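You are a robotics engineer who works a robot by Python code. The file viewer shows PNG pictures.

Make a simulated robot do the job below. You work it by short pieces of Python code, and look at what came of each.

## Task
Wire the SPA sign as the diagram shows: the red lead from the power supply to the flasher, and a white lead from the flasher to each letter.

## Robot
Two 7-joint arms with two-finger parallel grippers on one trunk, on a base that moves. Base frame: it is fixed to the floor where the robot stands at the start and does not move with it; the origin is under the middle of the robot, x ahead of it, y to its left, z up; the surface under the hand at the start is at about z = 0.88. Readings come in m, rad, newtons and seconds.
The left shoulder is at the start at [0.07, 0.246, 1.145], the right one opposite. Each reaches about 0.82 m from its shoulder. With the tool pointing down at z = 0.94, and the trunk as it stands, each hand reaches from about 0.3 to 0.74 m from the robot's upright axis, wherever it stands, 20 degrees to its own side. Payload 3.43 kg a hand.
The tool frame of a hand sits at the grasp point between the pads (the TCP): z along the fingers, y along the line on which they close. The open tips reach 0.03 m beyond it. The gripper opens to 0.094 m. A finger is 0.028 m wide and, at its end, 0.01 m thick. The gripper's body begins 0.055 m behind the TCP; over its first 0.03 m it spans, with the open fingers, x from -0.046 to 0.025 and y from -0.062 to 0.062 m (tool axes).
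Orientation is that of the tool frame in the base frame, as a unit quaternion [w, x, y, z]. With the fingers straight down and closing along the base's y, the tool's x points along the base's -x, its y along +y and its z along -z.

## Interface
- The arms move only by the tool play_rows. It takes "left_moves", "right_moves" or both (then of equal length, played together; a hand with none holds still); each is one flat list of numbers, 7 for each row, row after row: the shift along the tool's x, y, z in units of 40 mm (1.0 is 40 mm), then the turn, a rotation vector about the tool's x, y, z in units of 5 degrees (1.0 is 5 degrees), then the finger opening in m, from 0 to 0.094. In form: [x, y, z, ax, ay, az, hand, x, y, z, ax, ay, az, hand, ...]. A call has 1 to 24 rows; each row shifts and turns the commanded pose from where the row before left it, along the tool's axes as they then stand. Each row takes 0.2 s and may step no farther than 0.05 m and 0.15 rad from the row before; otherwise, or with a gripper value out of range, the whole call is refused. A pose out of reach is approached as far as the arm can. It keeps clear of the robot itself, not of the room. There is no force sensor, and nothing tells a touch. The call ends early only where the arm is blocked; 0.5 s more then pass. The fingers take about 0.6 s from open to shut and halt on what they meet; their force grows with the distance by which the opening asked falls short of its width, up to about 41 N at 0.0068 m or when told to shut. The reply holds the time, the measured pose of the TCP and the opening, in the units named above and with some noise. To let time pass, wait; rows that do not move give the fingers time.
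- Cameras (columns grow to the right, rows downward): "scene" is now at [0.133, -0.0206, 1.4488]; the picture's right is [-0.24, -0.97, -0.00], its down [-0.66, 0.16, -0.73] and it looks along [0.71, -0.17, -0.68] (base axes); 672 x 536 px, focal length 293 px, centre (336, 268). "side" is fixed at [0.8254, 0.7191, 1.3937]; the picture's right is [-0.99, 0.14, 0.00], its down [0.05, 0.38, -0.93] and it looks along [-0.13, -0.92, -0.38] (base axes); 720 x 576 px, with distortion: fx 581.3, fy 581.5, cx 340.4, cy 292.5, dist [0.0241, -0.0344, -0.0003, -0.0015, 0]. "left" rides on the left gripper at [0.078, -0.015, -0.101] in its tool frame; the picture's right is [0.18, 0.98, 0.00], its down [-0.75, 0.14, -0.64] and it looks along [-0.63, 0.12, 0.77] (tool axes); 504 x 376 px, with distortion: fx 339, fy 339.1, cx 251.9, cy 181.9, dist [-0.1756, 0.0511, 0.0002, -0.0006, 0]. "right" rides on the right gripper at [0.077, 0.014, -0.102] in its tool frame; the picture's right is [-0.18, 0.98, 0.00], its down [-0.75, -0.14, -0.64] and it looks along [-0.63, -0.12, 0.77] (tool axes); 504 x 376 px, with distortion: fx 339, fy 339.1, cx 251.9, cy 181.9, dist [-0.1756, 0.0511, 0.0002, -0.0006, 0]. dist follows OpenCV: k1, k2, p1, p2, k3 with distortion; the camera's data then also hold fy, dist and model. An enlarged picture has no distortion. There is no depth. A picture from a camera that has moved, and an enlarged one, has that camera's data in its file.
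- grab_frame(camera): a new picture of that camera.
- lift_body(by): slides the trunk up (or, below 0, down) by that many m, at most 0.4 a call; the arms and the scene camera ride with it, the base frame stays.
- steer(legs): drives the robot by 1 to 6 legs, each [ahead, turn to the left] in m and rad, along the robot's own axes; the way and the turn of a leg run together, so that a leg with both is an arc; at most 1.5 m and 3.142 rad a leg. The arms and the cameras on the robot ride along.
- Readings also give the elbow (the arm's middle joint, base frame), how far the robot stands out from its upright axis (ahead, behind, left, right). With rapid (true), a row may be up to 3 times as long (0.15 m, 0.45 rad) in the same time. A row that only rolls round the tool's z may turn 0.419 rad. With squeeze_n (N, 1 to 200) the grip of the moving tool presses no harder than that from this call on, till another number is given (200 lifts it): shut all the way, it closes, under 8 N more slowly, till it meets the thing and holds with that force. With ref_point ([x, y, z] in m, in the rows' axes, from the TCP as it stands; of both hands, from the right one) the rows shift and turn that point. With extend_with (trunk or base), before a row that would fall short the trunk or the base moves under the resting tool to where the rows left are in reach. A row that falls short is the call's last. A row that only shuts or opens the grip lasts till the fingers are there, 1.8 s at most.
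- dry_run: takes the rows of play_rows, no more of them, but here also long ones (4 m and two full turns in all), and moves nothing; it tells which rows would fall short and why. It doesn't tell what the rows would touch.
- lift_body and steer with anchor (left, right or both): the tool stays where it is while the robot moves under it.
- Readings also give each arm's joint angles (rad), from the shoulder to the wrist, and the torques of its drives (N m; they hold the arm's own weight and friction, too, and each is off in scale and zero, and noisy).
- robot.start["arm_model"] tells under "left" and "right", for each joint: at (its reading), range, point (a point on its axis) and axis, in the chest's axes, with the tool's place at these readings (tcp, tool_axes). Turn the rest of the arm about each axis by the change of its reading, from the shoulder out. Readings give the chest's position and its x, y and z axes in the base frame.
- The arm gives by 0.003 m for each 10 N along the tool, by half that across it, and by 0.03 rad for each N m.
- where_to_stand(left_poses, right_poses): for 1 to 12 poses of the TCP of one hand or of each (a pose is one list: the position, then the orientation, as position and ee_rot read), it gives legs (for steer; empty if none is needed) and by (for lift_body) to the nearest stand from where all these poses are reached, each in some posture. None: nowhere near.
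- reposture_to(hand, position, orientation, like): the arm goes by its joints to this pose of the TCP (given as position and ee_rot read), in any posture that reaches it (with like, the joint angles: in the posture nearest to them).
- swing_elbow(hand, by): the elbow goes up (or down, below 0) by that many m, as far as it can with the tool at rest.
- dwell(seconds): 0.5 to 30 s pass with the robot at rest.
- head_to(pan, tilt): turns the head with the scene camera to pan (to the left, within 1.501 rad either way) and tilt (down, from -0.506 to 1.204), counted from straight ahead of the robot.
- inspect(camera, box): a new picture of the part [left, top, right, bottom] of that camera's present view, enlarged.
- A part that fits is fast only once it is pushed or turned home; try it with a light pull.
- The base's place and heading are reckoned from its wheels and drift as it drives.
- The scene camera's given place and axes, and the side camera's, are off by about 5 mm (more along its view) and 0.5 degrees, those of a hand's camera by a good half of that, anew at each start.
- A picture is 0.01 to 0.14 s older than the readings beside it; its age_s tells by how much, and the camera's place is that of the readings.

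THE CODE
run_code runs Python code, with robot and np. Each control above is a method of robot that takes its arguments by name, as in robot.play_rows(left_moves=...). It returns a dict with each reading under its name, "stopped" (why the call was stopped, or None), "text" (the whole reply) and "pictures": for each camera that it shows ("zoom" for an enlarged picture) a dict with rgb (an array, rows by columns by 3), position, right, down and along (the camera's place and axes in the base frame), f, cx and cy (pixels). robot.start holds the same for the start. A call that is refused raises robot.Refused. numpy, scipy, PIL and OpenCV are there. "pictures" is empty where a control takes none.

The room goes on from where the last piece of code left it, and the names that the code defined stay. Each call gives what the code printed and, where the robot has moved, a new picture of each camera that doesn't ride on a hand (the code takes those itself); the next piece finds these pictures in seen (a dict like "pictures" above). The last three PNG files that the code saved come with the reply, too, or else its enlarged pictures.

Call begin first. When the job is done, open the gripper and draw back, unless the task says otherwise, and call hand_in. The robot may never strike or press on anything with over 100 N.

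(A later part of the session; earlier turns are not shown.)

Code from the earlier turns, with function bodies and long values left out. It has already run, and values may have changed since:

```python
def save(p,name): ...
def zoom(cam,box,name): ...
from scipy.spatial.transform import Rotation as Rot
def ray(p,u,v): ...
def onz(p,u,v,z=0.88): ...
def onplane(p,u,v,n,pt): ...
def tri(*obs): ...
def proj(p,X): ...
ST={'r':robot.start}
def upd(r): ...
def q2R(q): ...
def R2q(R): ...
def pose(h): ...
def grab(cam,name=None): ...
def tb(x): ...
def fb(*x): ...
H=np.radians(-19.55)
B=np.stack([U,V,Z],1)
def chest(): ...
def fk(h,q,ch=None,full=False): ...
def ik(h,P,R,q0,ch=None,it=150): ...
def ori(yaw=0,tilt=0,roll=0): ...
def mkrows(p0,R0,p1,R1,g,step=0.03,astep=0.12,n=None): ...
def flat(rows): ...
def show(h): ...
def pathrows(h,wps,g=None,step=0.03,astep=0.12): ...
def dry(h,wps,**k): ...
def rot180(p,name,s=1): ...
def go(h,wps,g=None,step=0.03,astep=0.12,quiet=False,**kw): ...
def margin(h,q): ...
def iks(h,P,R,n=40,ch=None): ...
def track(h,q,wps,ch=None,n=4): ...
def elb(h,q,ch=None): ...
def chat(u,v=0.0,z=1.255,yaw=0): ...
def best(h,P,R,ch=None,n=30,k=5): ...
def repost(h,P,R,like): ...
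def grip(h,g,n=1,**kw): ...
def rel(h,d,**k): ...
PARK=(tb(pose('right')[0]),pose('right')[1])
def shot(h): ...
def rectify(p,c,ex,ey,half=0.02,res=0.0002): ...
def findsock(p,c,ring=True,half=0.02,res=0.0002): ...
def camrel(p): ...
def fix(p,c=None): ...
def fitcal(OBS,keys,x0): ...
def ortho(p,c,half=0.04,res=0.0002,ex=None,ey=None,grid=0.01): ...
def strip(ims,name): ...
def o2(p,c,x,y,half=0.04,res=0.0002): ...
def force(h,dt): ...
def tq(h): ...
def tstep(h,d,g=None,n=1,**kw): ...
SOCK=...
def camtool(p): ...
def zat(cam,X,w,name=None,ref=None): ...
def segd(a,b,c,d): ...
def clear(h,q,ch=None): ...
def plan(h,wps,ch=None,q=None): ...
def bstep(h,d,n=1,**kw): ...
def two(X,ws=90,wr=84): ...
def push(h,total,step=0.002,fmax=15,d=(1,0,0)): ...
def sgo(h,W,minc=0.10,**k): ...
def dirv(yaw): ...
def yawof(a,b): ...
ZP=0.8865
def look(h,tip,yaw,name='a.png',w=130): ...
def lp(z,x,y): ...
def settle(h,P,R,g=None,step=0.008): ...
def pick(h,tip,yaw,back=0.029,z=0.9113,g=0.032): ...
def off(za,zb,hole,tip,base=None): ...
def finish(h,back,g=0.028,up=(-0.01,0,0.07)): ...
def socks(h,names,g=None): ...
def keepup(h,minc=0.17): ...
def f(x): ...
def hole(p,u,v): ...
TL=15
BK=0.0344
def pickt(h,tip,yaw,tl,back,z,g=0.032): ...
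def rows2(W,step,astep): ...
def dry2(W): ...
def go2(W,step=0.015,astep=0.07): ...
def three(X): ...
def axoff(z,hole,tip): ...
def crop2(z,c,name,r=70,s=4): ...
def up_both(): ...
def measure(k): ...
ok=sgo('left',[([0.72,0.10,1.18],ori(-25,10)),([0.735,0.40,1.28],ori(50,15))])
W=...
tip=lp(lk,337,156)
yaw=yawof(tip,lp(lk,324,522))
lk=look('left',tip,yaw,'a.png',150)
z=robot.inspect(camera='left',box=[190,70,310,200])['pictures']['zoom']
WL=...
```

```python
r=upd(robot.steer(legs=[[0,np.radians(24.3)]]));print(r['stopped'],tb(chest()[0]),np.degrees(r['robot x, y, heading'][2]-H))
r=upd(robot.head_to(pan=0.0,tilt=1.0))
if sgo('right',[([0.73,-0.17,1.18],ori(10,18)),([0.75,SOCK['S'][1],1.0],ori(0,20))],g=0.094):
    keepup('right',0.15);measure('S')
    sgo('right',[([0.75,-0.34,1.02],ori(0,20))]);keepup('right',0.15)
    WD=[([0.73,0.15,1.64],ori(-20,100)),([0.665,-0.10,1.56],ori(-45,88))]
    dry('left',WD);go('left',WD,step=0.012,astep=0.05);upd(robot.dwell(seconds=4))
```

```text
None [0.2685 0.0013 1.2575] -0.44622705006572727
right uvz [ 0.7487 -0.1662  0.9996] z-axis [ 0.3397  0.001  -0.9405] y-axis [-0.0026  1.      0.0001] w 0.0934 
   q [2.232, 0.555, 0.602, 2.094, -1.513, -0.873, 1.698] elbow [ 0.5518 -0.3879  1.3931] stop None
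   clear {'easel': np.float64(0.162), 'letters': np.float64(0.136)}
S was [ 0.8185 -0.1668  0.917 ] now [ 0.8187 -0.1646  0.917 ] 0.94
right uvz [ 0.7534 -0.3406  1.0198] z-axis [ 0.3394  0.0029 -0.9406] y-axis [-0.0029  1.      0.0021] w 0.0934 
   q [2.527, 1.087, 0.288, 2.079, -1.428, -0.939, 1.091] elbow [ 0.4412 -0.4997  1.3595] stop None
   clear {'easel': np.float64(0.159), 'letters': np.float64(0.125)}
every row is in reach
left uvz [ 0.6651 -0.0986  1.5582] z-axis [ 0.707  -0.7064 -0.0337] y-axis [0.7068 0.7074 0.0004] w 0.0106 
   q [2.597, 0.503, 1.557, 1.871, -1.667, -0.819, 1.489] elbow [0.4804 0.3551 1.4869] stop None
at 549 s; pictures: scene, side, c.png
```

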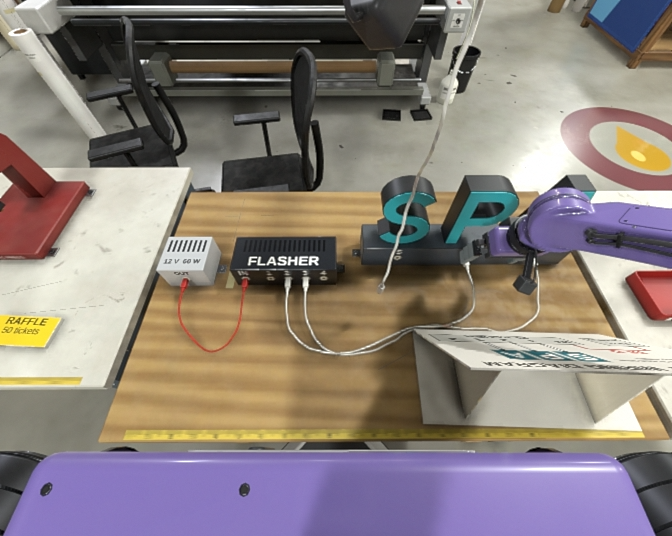

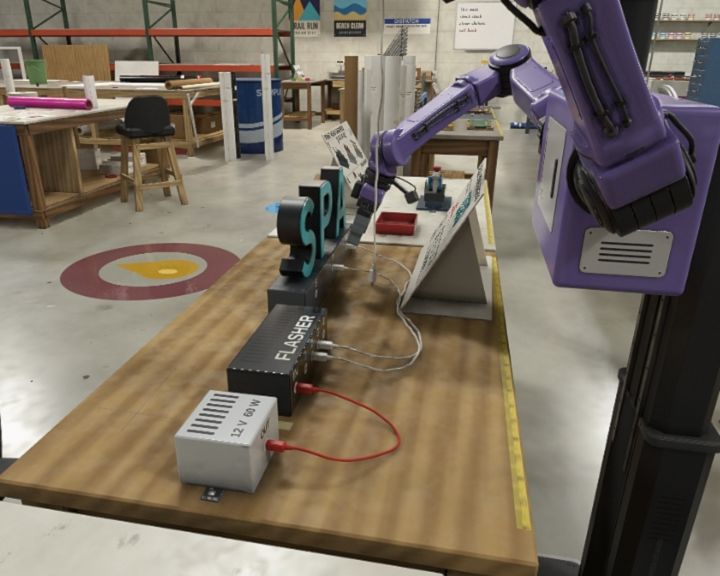

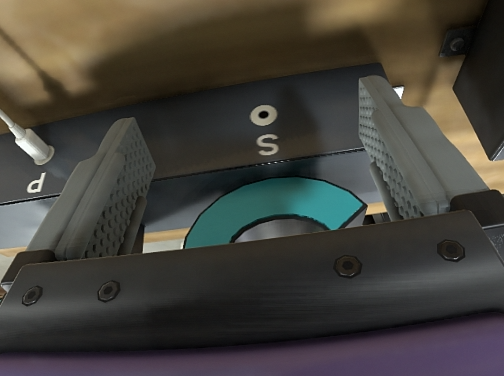

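```python
x,e=tri((seen['scene'],380,293),(seen['side'],372,287));print(tb(x),e)
z0=1.558-(tb(x)[2]-0.88)+0.015
WD2=[([0.68,-0.08,z0],ori(-45,80)),([0.675,-0.01,z0-0.05],ori(-40,70)),([0.67,0.09,z0-0.11],ori(-30,52)),([0.675,0.19,z0-0.20],ori(-15,30))]
print(z0);dry('left',WD2)
go('left',WD2,step=0.012,astep=0.05);upd(robot.dwell(seconds=2));
```

```text
[ 0.6879 -0.1004  0.9706] [0.0009 0.0009]
1.482409418421318
every row is in reach
left uvz [0.6731 0.1877 1.2853] z-axis [ 0.4807 -0.1259 -0.8678] y-axis [0.258  0.9661 0.0028] w 0.0106 
   q [2.665, 1.145, 1.136, 2.304, -0.768, -1.663, 1.37] elbow [0.4199 0.4993 1.3795] stop None
at 561 s; pictures: scene, side
```

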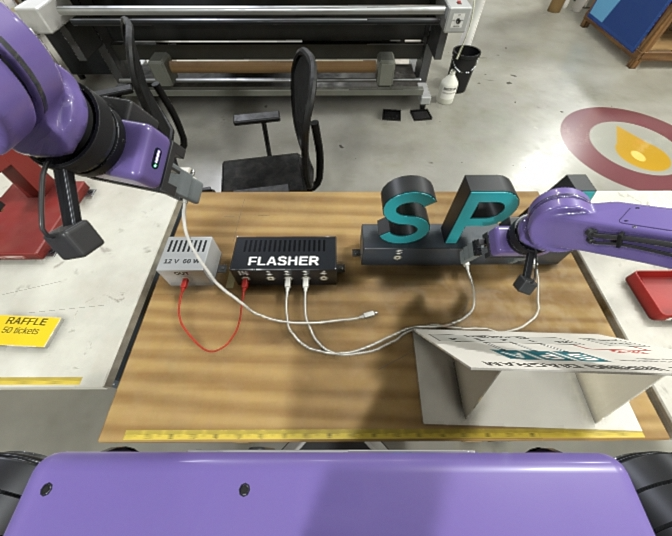

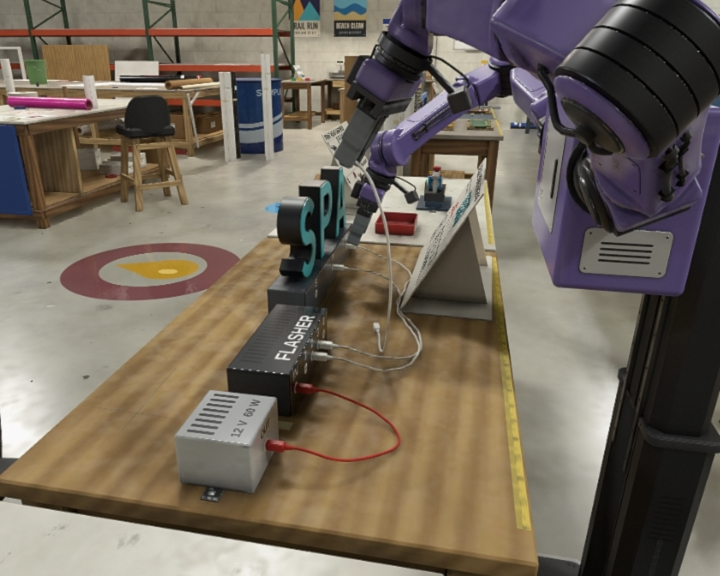

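```python
sc=grab('scene');tip=tb(onz(sc,378,312.5,ZP));rear=tb(onz(sc,357,318,ZP));yaw=yawof(tip,rear);print(tip,yaw)
T=tip-BK*dirv(yaw)
W=[([0.74,-0.18,1.02],ori(-10,18)),([0.69,-0.08,1.0],ori(-50,TL))]
if sgo('right',W,g=0.04,step=0.02):
    W=[(np.array([T[0],T[1],0.948])-0.01*dirv(yaw),ori(yaw,TL))]
    dry('right',W)
    if sgo('right',W,g=0.04,step=0.02): lk=look('right',tip,yaw)
```

```text
[ 0.6798 -0.1053  0.8865] -75.03048141410918
right uvz [ 0.6874 -0.0784  0.9991] z-axis [ 0.168  -0.1979 -0.9657] y-axis [0.7667 0.642  0.0018] w 0.0402 
   q [2.283, 0.084, 0.702, 2.009, -0.99, -1.011, 2.642] elbow [ 0.5725 -0.2546  1.4291] stop None
   clear {'easel': np.float64(0.181), 'letters': np.float64(0.19)}
every row is in reach
right uvz [ 0.6712 -0.0622  0.9484] z-axis [ 0.0654 -0.2543 -0.9649] y-axis [ 0.9669  0.2553 -0.0018] w 0.0402 
   q [2.236, -0.182, 0.593, 1.883, -0.763, -0.878, 2.932] elbow [ 0.5752 -0.1798  1.4107] stop None
   clear {'easel': np.float64(0.177), 'letters': np.float64(0.213)}
at 566 s; pictures: scene, side, a.png
```

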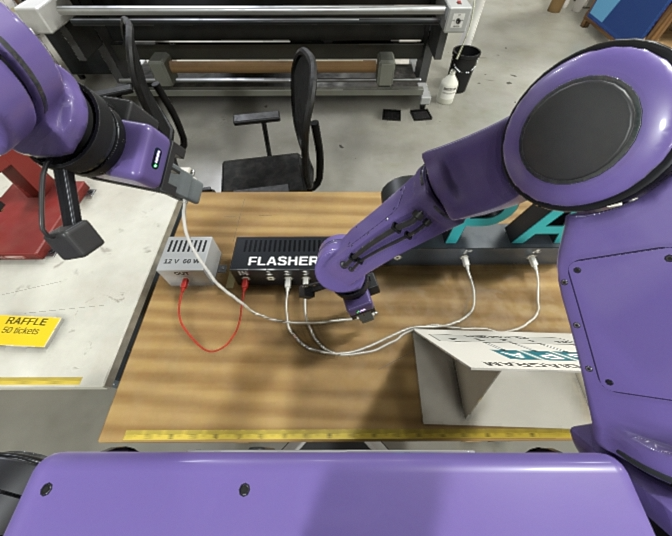

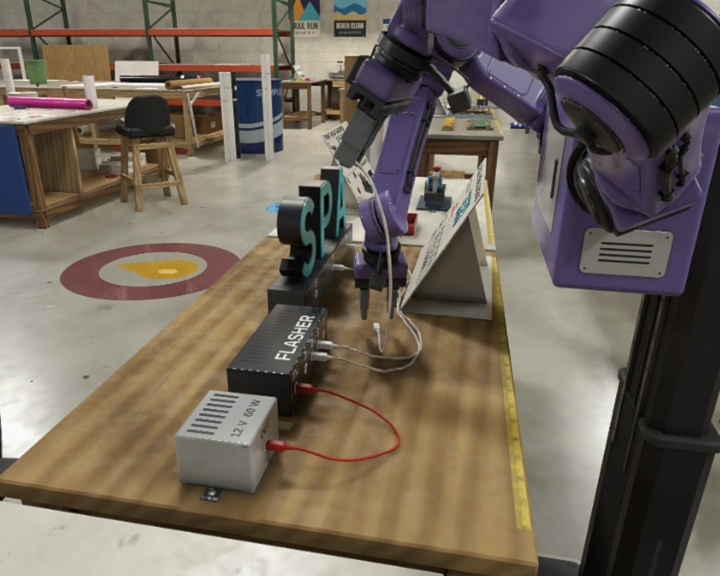

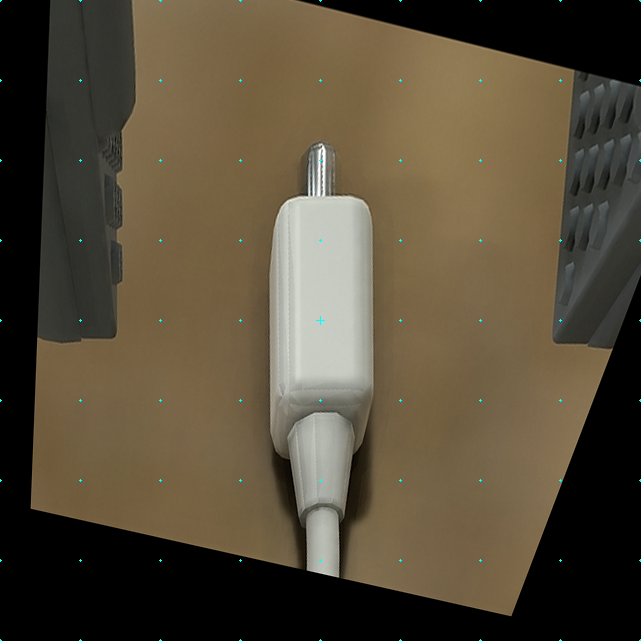

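```python
tip=lp(lk,320,142);yaw=yawof(tip,lp(lk,322,510));print(tip,yaw)
pickt('right',tip,yaw,TL,0.035,0.9126)
lk=look('right',tip,yaw,'a.png',150)
```

```text
[ 0.6804 -0.1075  0.8865] -74.71909437383437
right uvz [ 0.6697 -0.0733  0.9293] z-axis [ 0.0692 -0.2445 -0.9672] y-axis [0.9648 0.2628 0.0026] w 0.0316 
   q [2.204, -0.195, 0.545, 1.892, -0.824, -0.799, 2.927] elbow [ 0.5792 -0.1772  1.4053] stop None
right uvz [ 0.6708 -0.0743  0.9121] z-axis [ 0.0665 -0.2453 -0.9672] y-axis [ 0.9649  0.2624 -0.0002] w 0.0316 
   q [2.162, -0.225, 0.517, 1.864, -0.843, -0.766, 2.93] elbow [ 0.582  -0.1709  1.3948] stop None
at 570 s; pictures: scene, side, a.png
```

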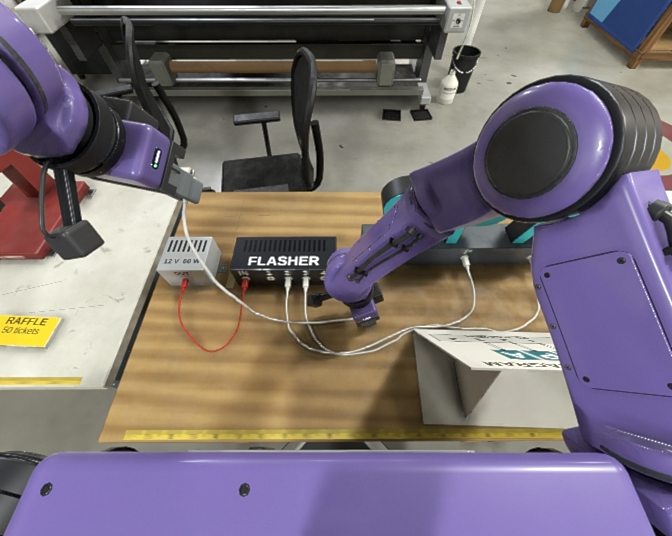

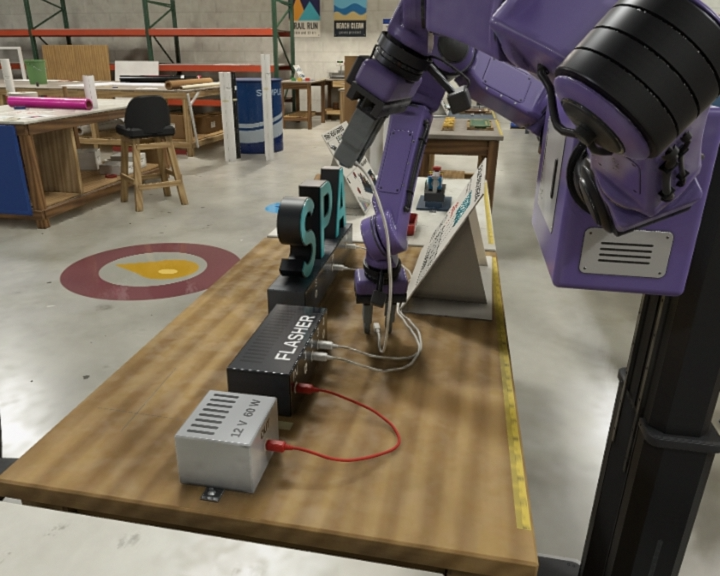

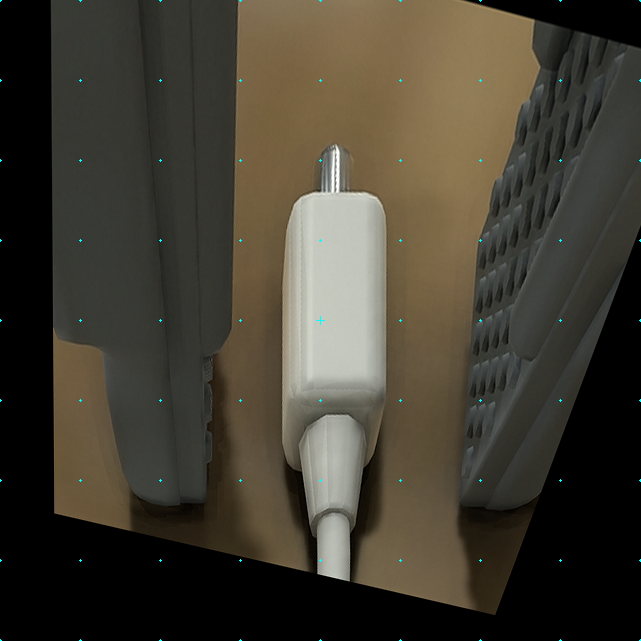

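```python
bstep('right',-0.001*dirv(yaw)+[0,0,0.0003])
grip('right',0.018);grip('right',0.0)
rel('right',[0.01,-0.01,0.05],step=0.01)
W2=[(([0.69,0.17,1.20],ori(-10,20)),([0.725,-0.14,0.98],ori(-55,TL))),
    (([0.71,0.155,1.06],ori(0,5)),([0.735,-0.24,0.98],ori(-55,TL))),
    (([0.712,0.152,0.96],ori(-0.8,0)),([0.735,-0.25,0.975],ori(-50,TL)))]
dry2(W2)
if 0.009<ST['r']['right_gripper_width']<0.0125:
    go2(W2)
    settle('left',[0.725,0.1525,0.9412],ori(-0.8))
    upd(robot.dwell(seconds=0.5));save(shot('left'),'c.png')
    print('tool by cam',tb(camtool(shot('left'))[0]),'reading',tb(pose('left')[0]))
    zs=zat('side',[0.755,0.149,0.918],80,'a.png');crop2(zs,(365,290),'b.png')
```

```text
right width 0.0185 None
right width 0.0108 None
right uvz [ 0.6797 -0.0836  0.9627] z-axis [ 0.0666 -0.2451 -0.9672] y-axis [ 0.9646  0.2639 -0.0004] w 0.0106 
   q [2.292, -0.131, 0.564, 1.923, -0.745, -0.857, 2.85] elbow [ 0.5673 -0.1954  1.4223] stop None
every row is in reach
left uvz [0.7133 0.1523 0.9583] z-axis [-0.0006  0.0039 -1.    ] y-axis [0.0187 0.9998 0.0039] w 0.0106 
   q [1.899, 0.682, 0.88, 1.96, -1.164, -1.222, 1.497] elbow [0.5757 0.4093 1.3155] stop None
right uvz [ 0.7352 -0.2502  0.9735] z-axis [ 0.1715 -0.1992 -0.9648] y-axis [0.7683 0.6401 0.0044] w 0.0106 
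   q [2.367, 0.272, 0.253, 2.03, -1.145, -0.674, 2.215] elbow [ 0.5539 -0.3182  1.4353] stop None
{'easel': np.float64(0.182), 'letters': np.float64(0.138)}
left uvz [0.7246 0.1526 0.9415] z-axis [-0.0013 -0.0043 -1.    ] y-axis [ 0.0104  0.9999 -0.0043] w 0.0106 
   q [1.852, 0.654, 0.878, 1.894, -1.178, -1.183, 1.464] elbow [0.5807 0.4009 1.3064] stop None
tool by cam [0.7251 0.1527 0.942 ] reading [0.7246 0.1526 0.9416]
at 581 s; pictures: scene, side, c.png, a.png, b.png
```

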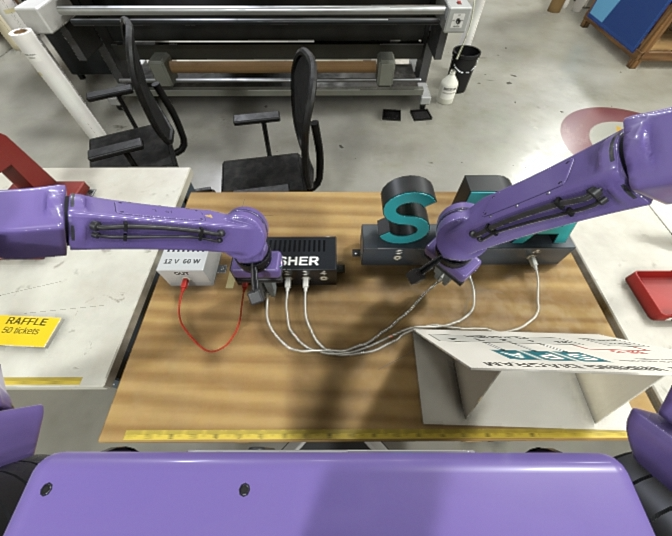

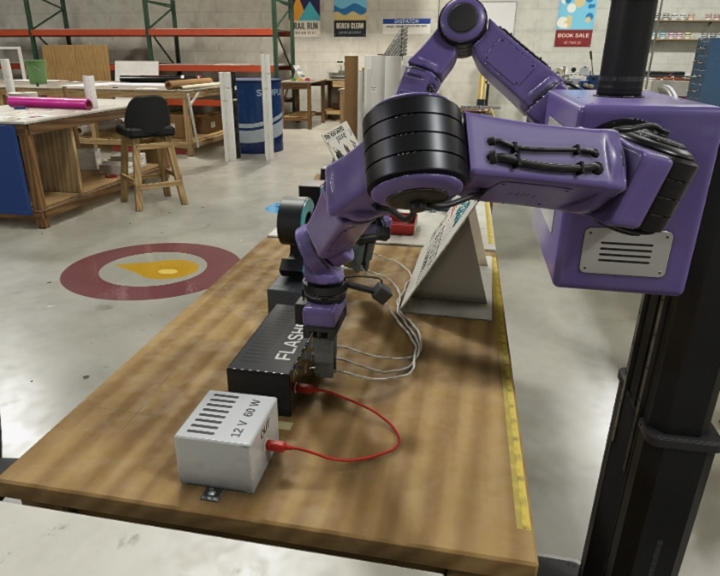

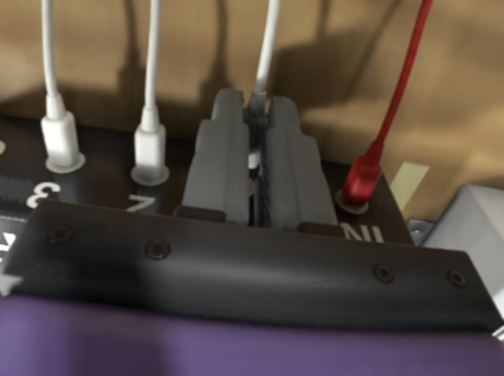

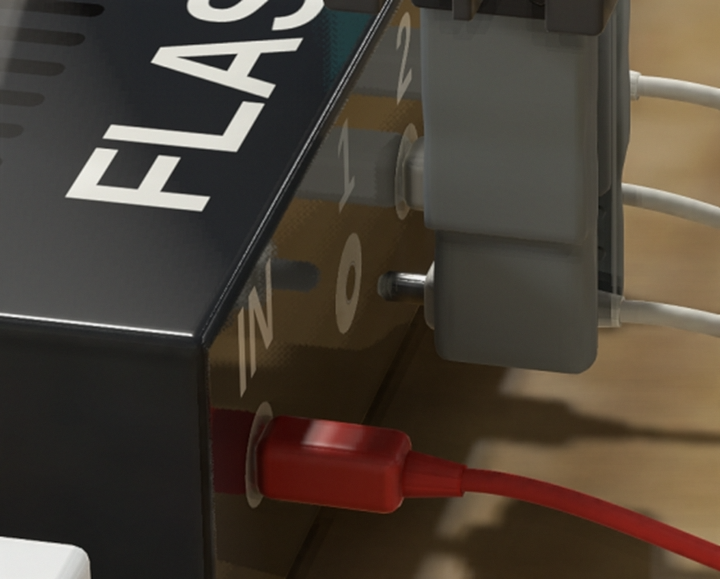

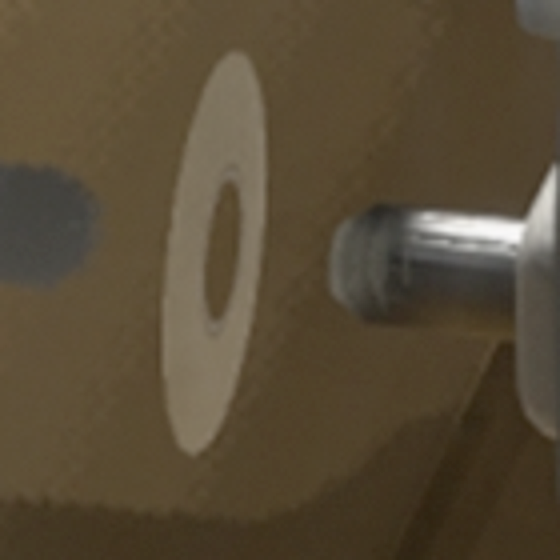

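```python
bstep('left',[0.003,0.0,-0.0002])
sp=push('left',0.019,0.0019,fmax=22)
show('left')
zs=zat('side',[0.755,0.149,0.918],80,'a.png')
```

```text
1.9 [1.9 0.6 0.7] [-0.4  0.3  0.7]
3.8 [ 2.6  1.8 -0.4] [-1.1 -2.8 -0.9]
5.7 [ 4.  -0.3 -1. ] [-2.7 -2.5  0.8]
7.6 [ 4.  -0.8 -1. ] [-4.3 -3.6  0.9]
9.5 [ 5.4  0.4 -0.8] [-4.8 -3.  -2.3]
11.4 [8.  0.4 0.2] [-8.  -2.  -0.9]
13.3 [ 7.2  0.4 -0.8] [-11.3  -1.8  -0.5]
15.2 [11.1  0.  -1.5] [-9.2 -2.2  0.6]
17.1 [13.3  0.6  0.2] [-9.6 -2.   0.7]
19.0 [13.4  0.5  0.3] [-13.   -1.4   1.2]
left uvz [0.741  0.1521 0.9417] z-axis [-0.0109 -0.0079 -0.9999] y-axis [ 0.0127  0.9999 -0.008 ] w 0.0106 
   q [1.834, 0.625, 0.888, 1.812, -1.124, -1.19, 1.4] elbow [0.585  0.3925 1.3074] stop None
at 587 s; pictures: scene, side, a.png
```

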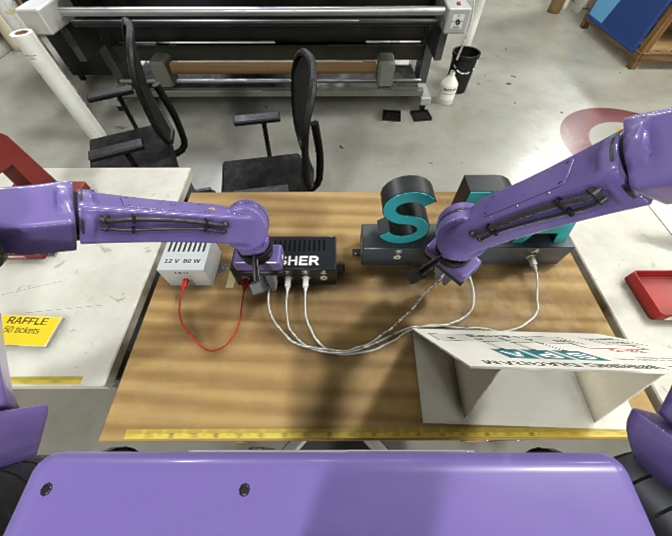

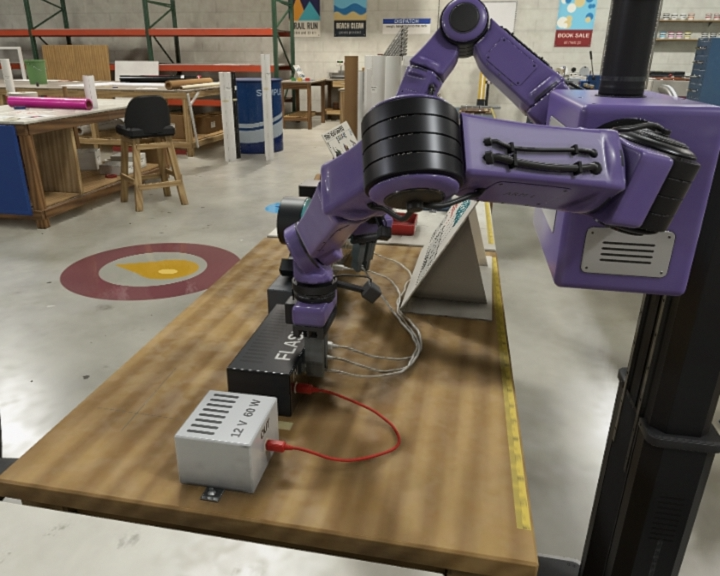

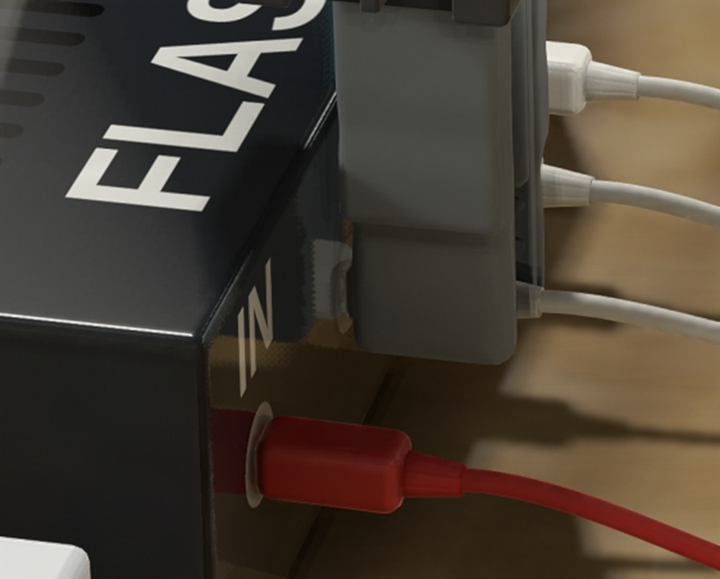

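```python
finish('left',0.0085,g=0.024)
sgo('left',[([0.72,0.14,1.10],ori(-35,10)),([0.73,0.11,1.15],ori(-80,12,8))],g=0.094)
W=[([0.75,-0.21,0.96],ori(-20,TL)),([0.765,SOCK['S'][1],0.948],ori(-0.5,TL))]
plan('right',W)
if sgo('right',W,step=0.012,astep=0.06):
    settle('right',[SOCK['S'][0]-0.034-0.006,SOCK['S'][1]+0.002,0.9418],ori(-0.5,TL))
    upd(robot.dwell(seconds=0.5))
zs,zl,zh=three([0.812,SOCK['S'][1],0.918])
```

```text
2.1 [ 0.   0.  -0.1] [ 4.8 -2.  -3.2]
4.2 [-0.1  0.1 -0.2] [ 8.9 -2.5 -3.4]
6.4 [-0.2  0.  -0.2] [12.9 -3.1 -3.9]
8.5 [-0.3 -0.  -0.3] [17.2 -3.1 -5. ]
left uvz [0.7407 0.1521 0.9414] z-axis [ 0.0033 -0.0076 -1.    ] y-axis [ 0.0085  0.9999 -0.0075] w 0.0106 
   q [1.834, 0.639, 0.894, 1.836, -1.155, -1.19, 1.424] elbow [0.5843 0.397  1.3026] stop None
left width 0.0236 None
left uvz [0.7291 0.1525 1.0079] z-axis [ 0.0036 -0.0095 -0.9999] y-axis [ 0.0085  0.9999 -0.0095] w 0.0236 
   q [2.002, 0.695, 0.913, 1.943, -1.009, -1.307, 1.456] elbow [0.5643 0.4102 1.3388] stop None
left uvz [0.7309 0.1094 1.152 ] z-axis [ 0.17   -0.1724 -0.9702] y-axis [0.9753 0.1702 0.1407] w 0.0934 
   q [2.051, 0.827, 1.288, 2.035, -0.899, -1.513, 0.204] elbow [0.5415 0.4388 1.3505] stop None
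   clear {'easel': np.float64(0.388), 'letters': np.float64(0.288)}
err 0.0 margin 0.49 clear {'easel': np.float64(0.172), 'letters': np.float64(0.127)} end q [ 2.17  0.31  0.45  1.92 -1.37 -0.61  1.54] elbow [ 0.58 -0.32  1.39]
right uvz [ 0.7659 -0.165   0.9492] z-axis [ 0.2534  0.001  -0.9674] y-axis [0.0031 1.     0.0018] w 0.0106 
   q [2.171, 0.319, 0.461, 1.918, -1.351, -0.623, 1.522] elbow [ 0.5824 -0.3287  1.3955] stop None
   clear {'easel': np.float64(0.171), 'letters': np.float64(0.126)}
right uvz [ 0.777  -0.1636  0.9414] z-axis [ 0.2614 -0.0007 -0.9652] y-axis [0.0113 0.9999 0.0023] w 0.0106 
   q [2.138, 0.304, 0.464, 1.864, -1.339, -0.616, 1.503] elbow [ 0.5861 -0.3227  1.3839] stop None
at 600 s; pictures: scene, side, a.png, b.png, c.png
```

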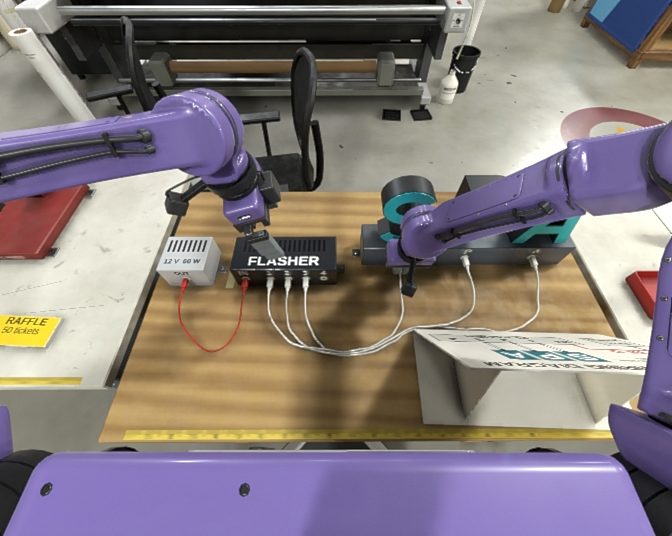

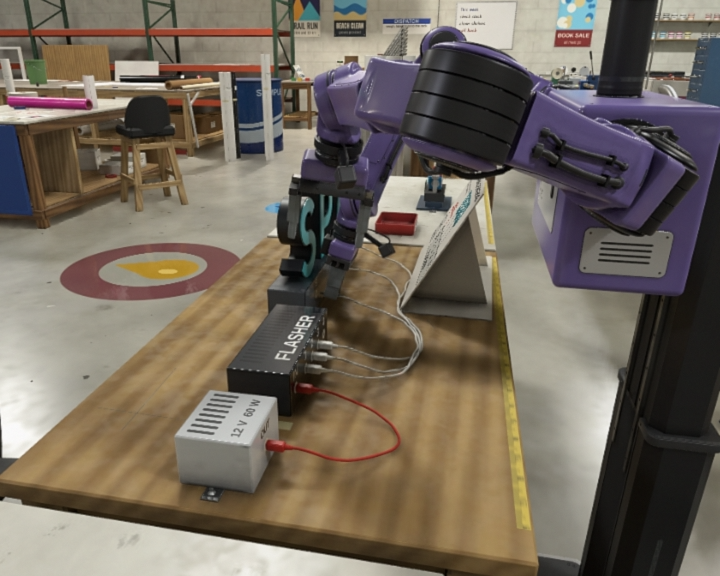

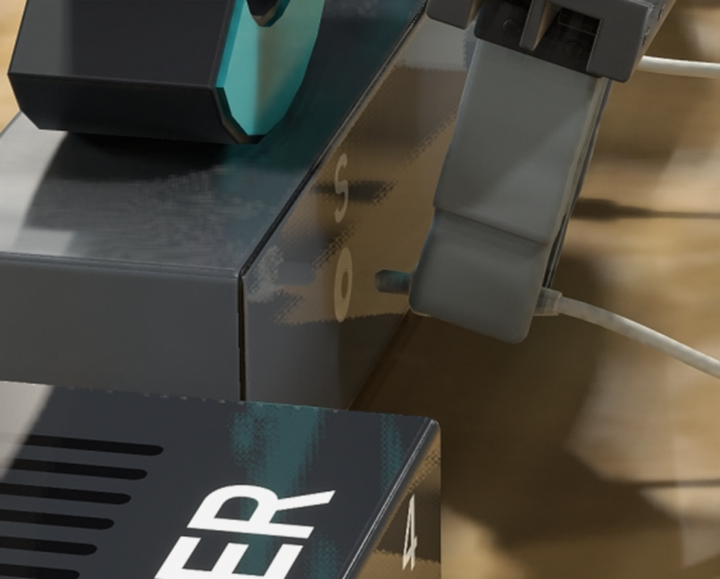

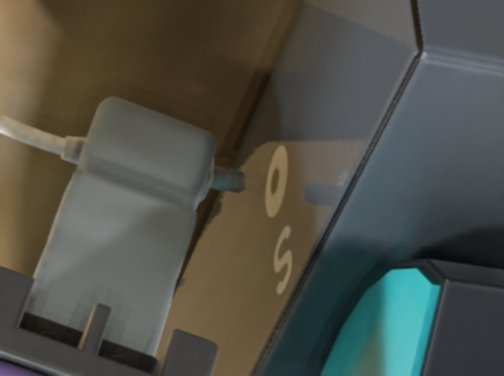

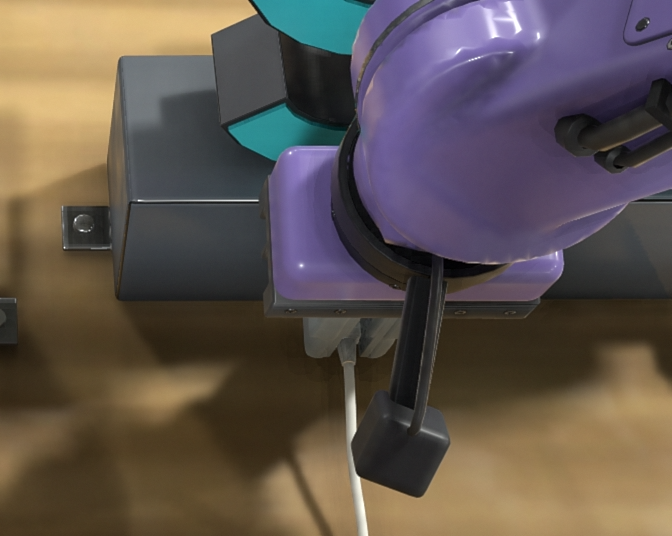

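```python
d=off(zs,zl,[(343,284),(276,181)],[(375,279),(245,183)],[(558,302),(63,147)])
p,R=pose('right')
tipw=p+fb(0.033,0,-0.0245)
dR=B@Rot.from_euler('y',2,degrees=True).as_matrix()@B.T
Pn=tipw+dR@(p-tipw)+fb(d[0]-0.003,np.clip(d[1],-0.0015,0.0015),d[2])
go('right',[(tb(Pn),dR@R)],step=0.003);upd(robot.dwell(seconds=0.5))
zs,zl,zh=three([0.812,SOCK['S'][1],0.918])
crop2(zs,(360,288),'a.png');crop2(zl,(270,180),'b.png')
```

```text
hole [ 0.8146 -0.1537  0.9248] hole-tip mm [ 7.7  0.5 -1.7] [0.0007 0.0007] [0.0007 0.0007]
axis [ 0.9987 -0.0077  0.0509]
right uvz [ 0.7817 -0.1636  0.9413] z-axis [ 0.2258 -0.0007 -0.9742] y-axis [0.0107 0.9999 0.0018] w 0.0106 
   q [2.112, 0.325, 0.494, 1.819, -1.236, -0.667, 1.407] elbow [ 0.5899 -0.3275  1.3773] stop None
at 602 s; pictures: scene, side, c.png, a.png, b.png
```

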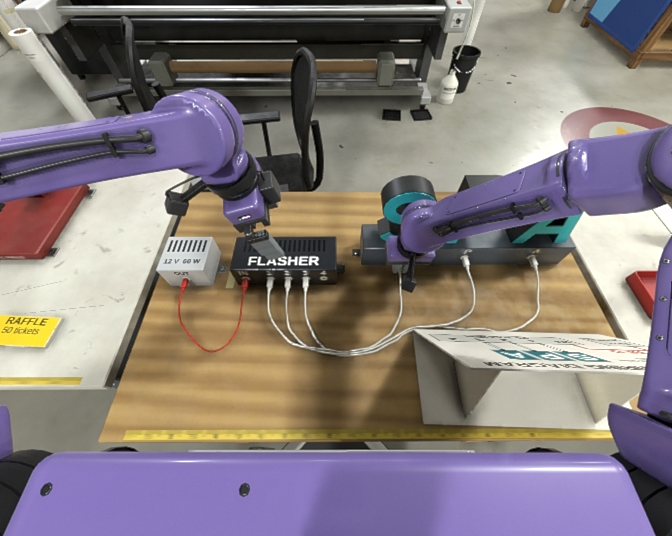

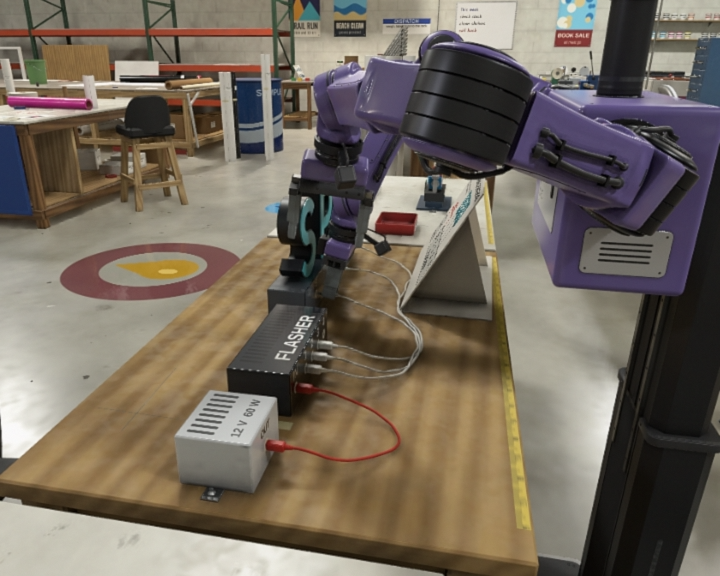

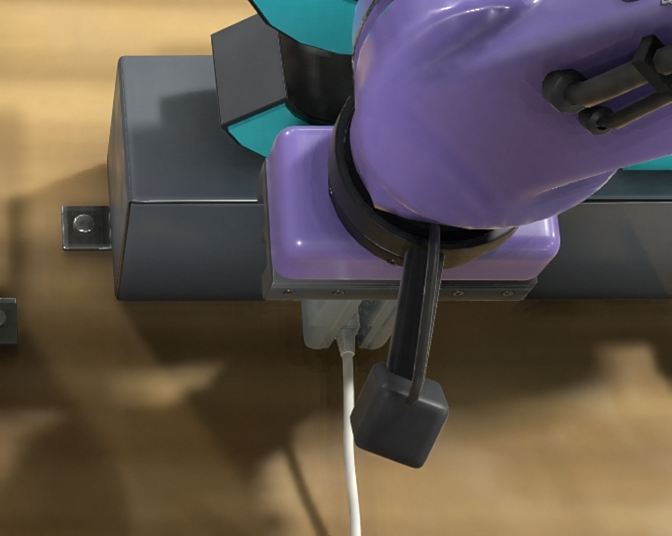

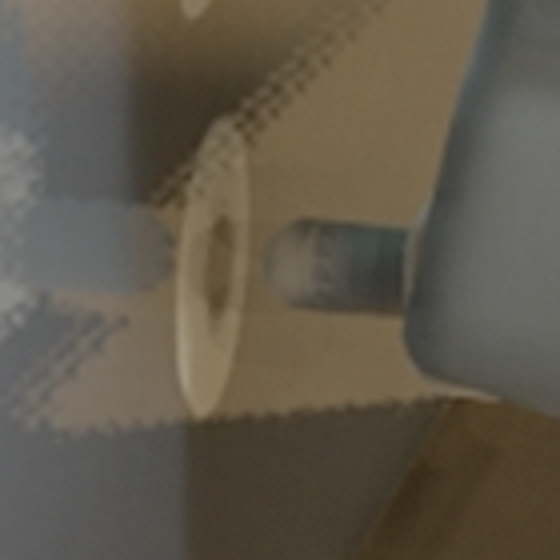

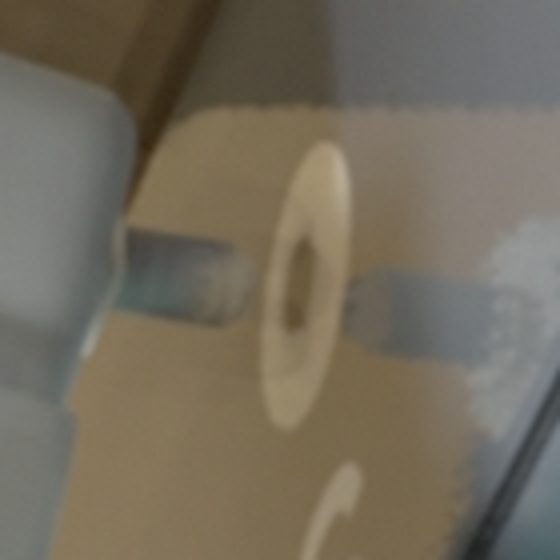

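```python
bstep('right',[0.001,0.0003,-0.0007])
sp=push('right',0.019,0.0019,fmax=22)
show('right');print(clear('right',ST['r']['right_joint angles']))
zs,zl,zh=three([0.812,SOCK['S'][1],0.918])
```

```text
1.9 [ 1.4 -0.8  1.2] [ 0.  -0.2  0.5]
3.8 [ 2.  -0.8  1.2] [-2.7 -0.6  3.6]
5.7 [3.9 1.1 1.6] [-1.7  0.4  1.7]
7.6 [4.4 1.  1.7] [-5.5 -0.5  4.2]
9.5 [ 5.3 -0.   2. ] [-6.6 -0.4  2.3]
11.4 [ 6.6 -0.2  1.2] [-10.   -0.2   3. ]
13.3 [9.2 0.6 1.2] [-6.5  0.6  0. ]
15.2 [ 9.5 -0.4  0.9] [-8.2  0.2  1.6]
17.1 [11.3  0.3  2.2] [-10.7   0.    1. ]
19.0 [11.5  0.3  2.2] [-14.3   0.8   1. ]
right uvz [ 0.7956 -0.1632  0.9428] z-axis [ 0.2153  0.0015 -0.9765] y-axis [0.0121 0.9999 0.0042] w 0.0106 
   q [2.059, 0.342, 0.536, 1.738, -1.173, -0.721, 1.332] elbow [ 0.5934 -0.3325  1.3688] stop None
{'easel': np.float64(0.165), 'letters': np.float64(0.091)}
at 608 s; pictures: scene, side, a.png, b.png, c.png
```

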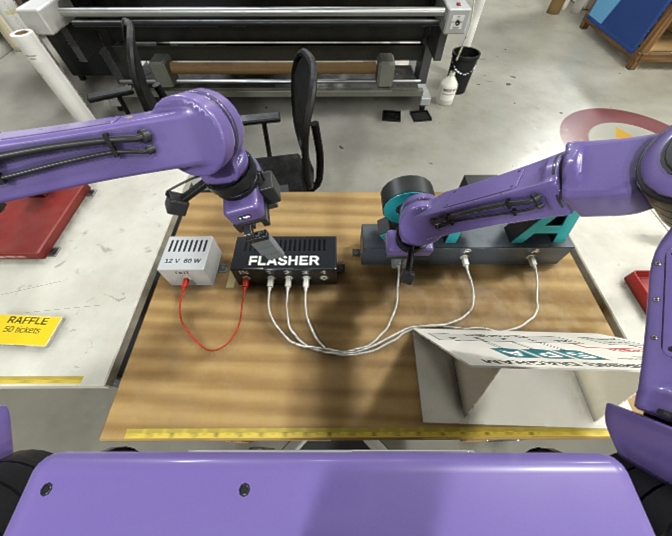

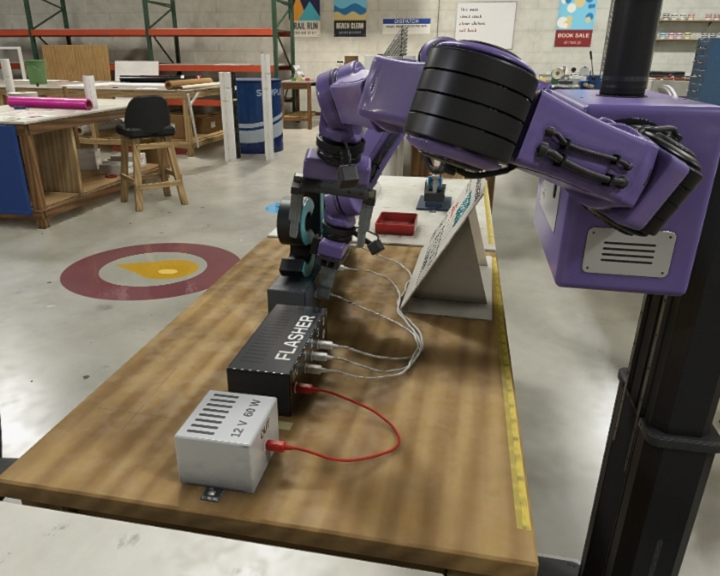

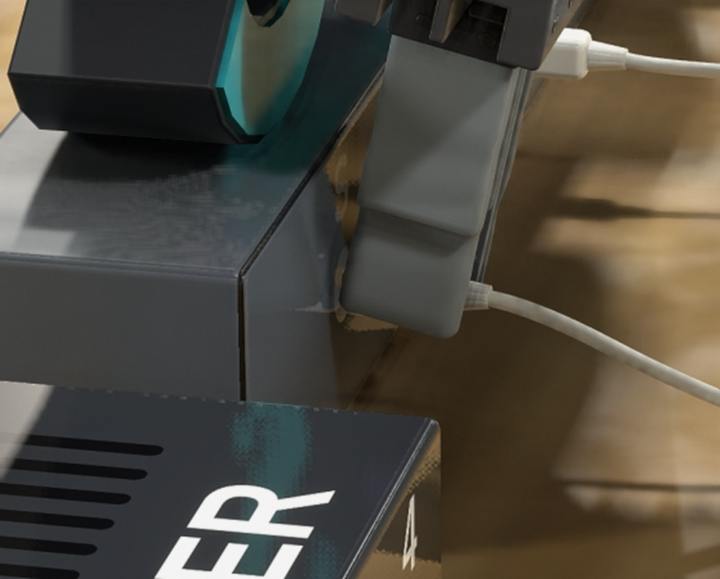

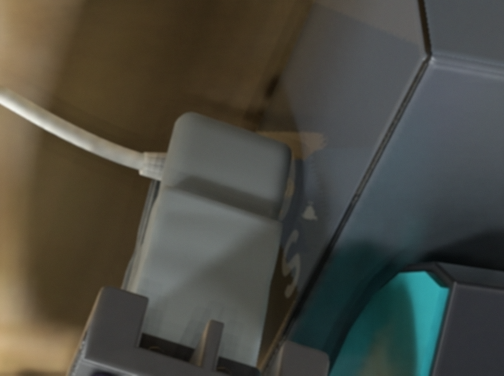

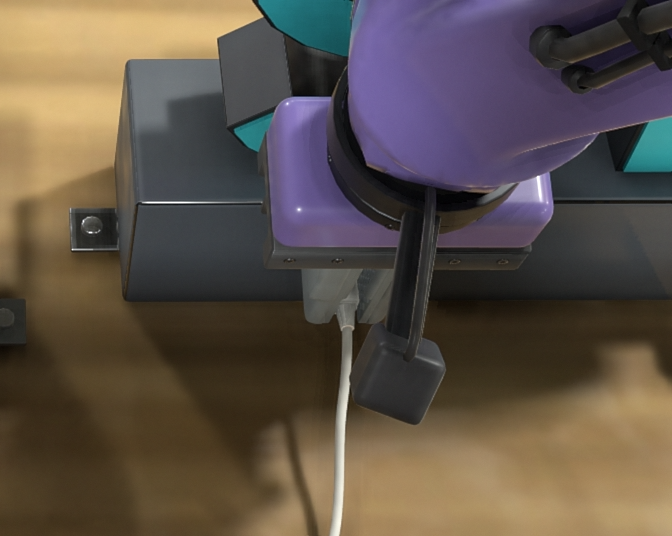

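```python
finish('right',0.0092,up=(-0.03,0,0.07))
zs=zat('side',[0.80,SOCK['S'][1],0.918],80,'a.png');zl=zat('left',[0.80,SOCK['S'][1],0.918],84,'b.png')
```

```text
2.3 [-0.   0.1  0. ] [ 3.7 -1.  -2.2]
4.6 [-0.1  0.1 -0.1] [ 8.3 -0.6 -1.4]
6.9 [-0.3  0.1 -0.2] [12.6 -1.2 -1.1]
9.2 [-0.4  0.1 -0.3] [17.9  0.6 -2.9]
right uvz [ 0.7951 -0.1631  0.9425] z-axis [ 0.2261 -0.0026 -0.9741] y-axis [ 0.0109  0.9999 -0.0001] w 0.0106 
   q [2.077, 0.332, 0.52, 1.763, -1.204, -0.696, 1.365] elbow [ 0.5929 -0.3318  1.37  ] stop None
right width 0.0276 None
right uvz [ 0.7662 -0.1633  1.012 ] z-axis [ 0.2276 -0.0006 -0.9737] y-axis [0.0126 0.9999 0.0024] w 0.0276 
   q [2.306, 0.405, 0.529, 1.951, -1.093, -0.792, 1.368] elbow [ 0.5532 -0.353   1.4195] stop None
at 613 s; pictures: scene, side, a.png, b.png
```

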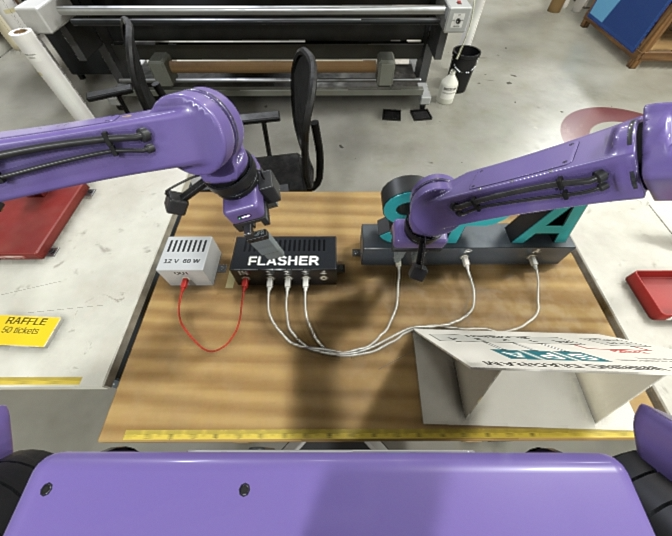

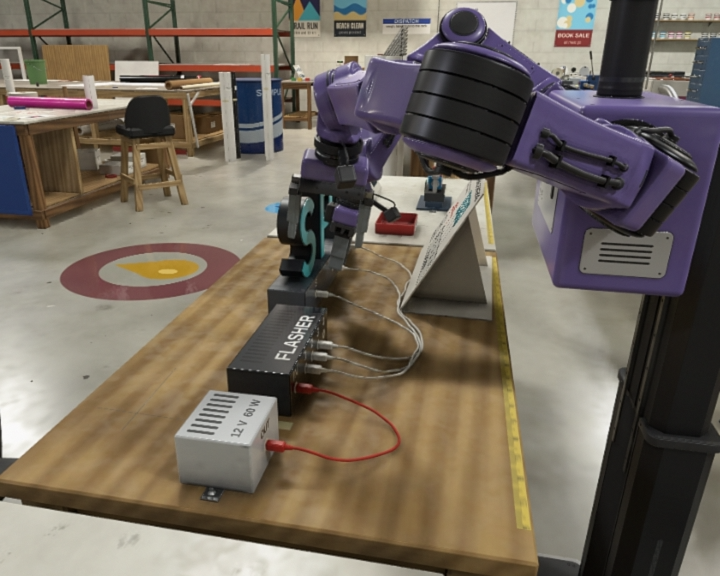

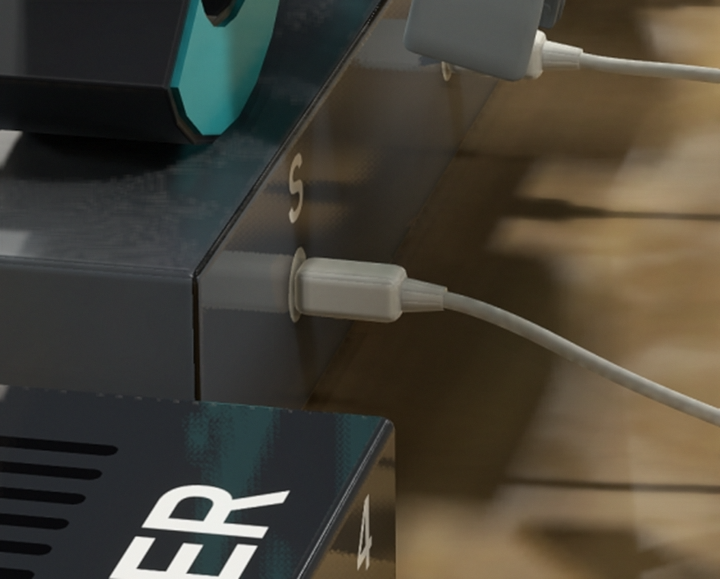

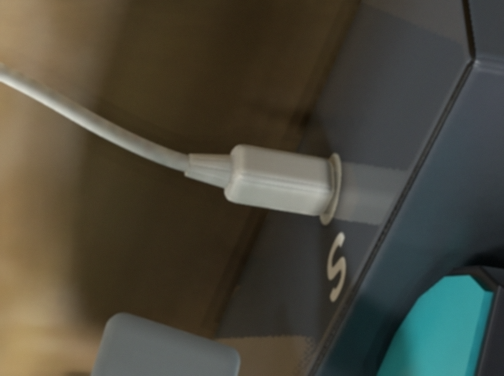

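```python
ok=sgo('left',[([0.73,0.25,1.22],ori(-25,10)),([0.74,0.48,1.33],ori(20,20))])
W=[([0.73,-0.16,1.10],ori(0,15)),([0.72,-0.15,1.20],ori(15,15)),([0.76,-0.22,1.37],ori(45,15,-20))]
dry('right',W)
if ok and sgo('right',W):
    r=upd(robot.steer(legs=[[-0.30,0]]));print(r['stopped'],tb(chest()[0]),np.degrees(r['robot x, y, heading'][2]-H))
    r=upd(robot.head_to(pan=0.0,tilt=0.8))
    show('right');show('left')
    RP=PARK[1];dP=B.T@RP[:,2]
    W=[([0.47,-0.36,1.30],ori(75,0,-28)),(PARK[0]-0.075*dP,RP),(PARK[0],RP),(PARK[0]+[-0.075,0,0],RP),(PARK[0]+[-0.075,0,0.012],RP),([0.415,0.145,1.145],RP),([0.415,0.145,1.132],RP),([0.55,0.145,1.132],RP),([0.50,0.145,1.22],RP)]
    dry('right',W);plan('right',W)
```

```text
left uvz [0.7411 0.4808 1.3299] z-axis [ 0.3217  0.1178 -0.9395] y-axis [-0.3424  0.9396  0.0006] w 0.0934 
   q [2.691, 1.325, 1.009, 1.63, -0.681, -2.267, 1.403] elbow [0.3992 0.5187 1.3356] stop None
   clear {'easel': np.float64(0.464), 'letters': np.float64(0.642)}
every row is in reach
right uvz [ 0.7595 -0.2209  1.3718] z-axis [ 0.4156 -0.0487 -0.9082] y-axis [-0.6687  0.6605 -0.3414] w 0.0276 
   q [2.719, 0.768, 1.004, 1.737, -0.545, -1.822, 0.518] elbow [ 0.4399 -0.4311  1.4572] stop None
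   clear {'easel': np.float64(0.188), 'letters': np.float64(0.328)}
None [-0.0275  0.0015  1.2579] -0.6181143886049744
right uvz [ 0.4626 -0.2192  1.3697] z-axis [ 0.4137 -0.0534 -0.9089] y-axis [-0.6662  0.6626 -0.3421] w 0.0276 
   q [2.719, 0.768, 1.002, 1.738, -0.548, -1.819, 0.518] elbow [ 0.1441 -0.4295  1.4548] stop None
left uvz [0.445  0.4808 1.3299] z-axis [ 0.3213  0.119  -0.9395] y-axis [-0.339   0.9408  0.0032] w 0.0934 
   q [2.693, 1.323, 1.009, 1.628, -0.681, -2.267, 1.403] elbow [0.1028 0.523  1.3367] stop None
every row is in reach
err 0.0001 margin 0.11 clear {'easel': np.float64(0.047), 'letters': np.float64(0.396)} end q [ 2.15 -0.2   1.29  1.18 -0.94 -1.59  0.28] elbow [ 0.28 -0.16  1.4 ]
at 625 s; pictures: scene, side
```

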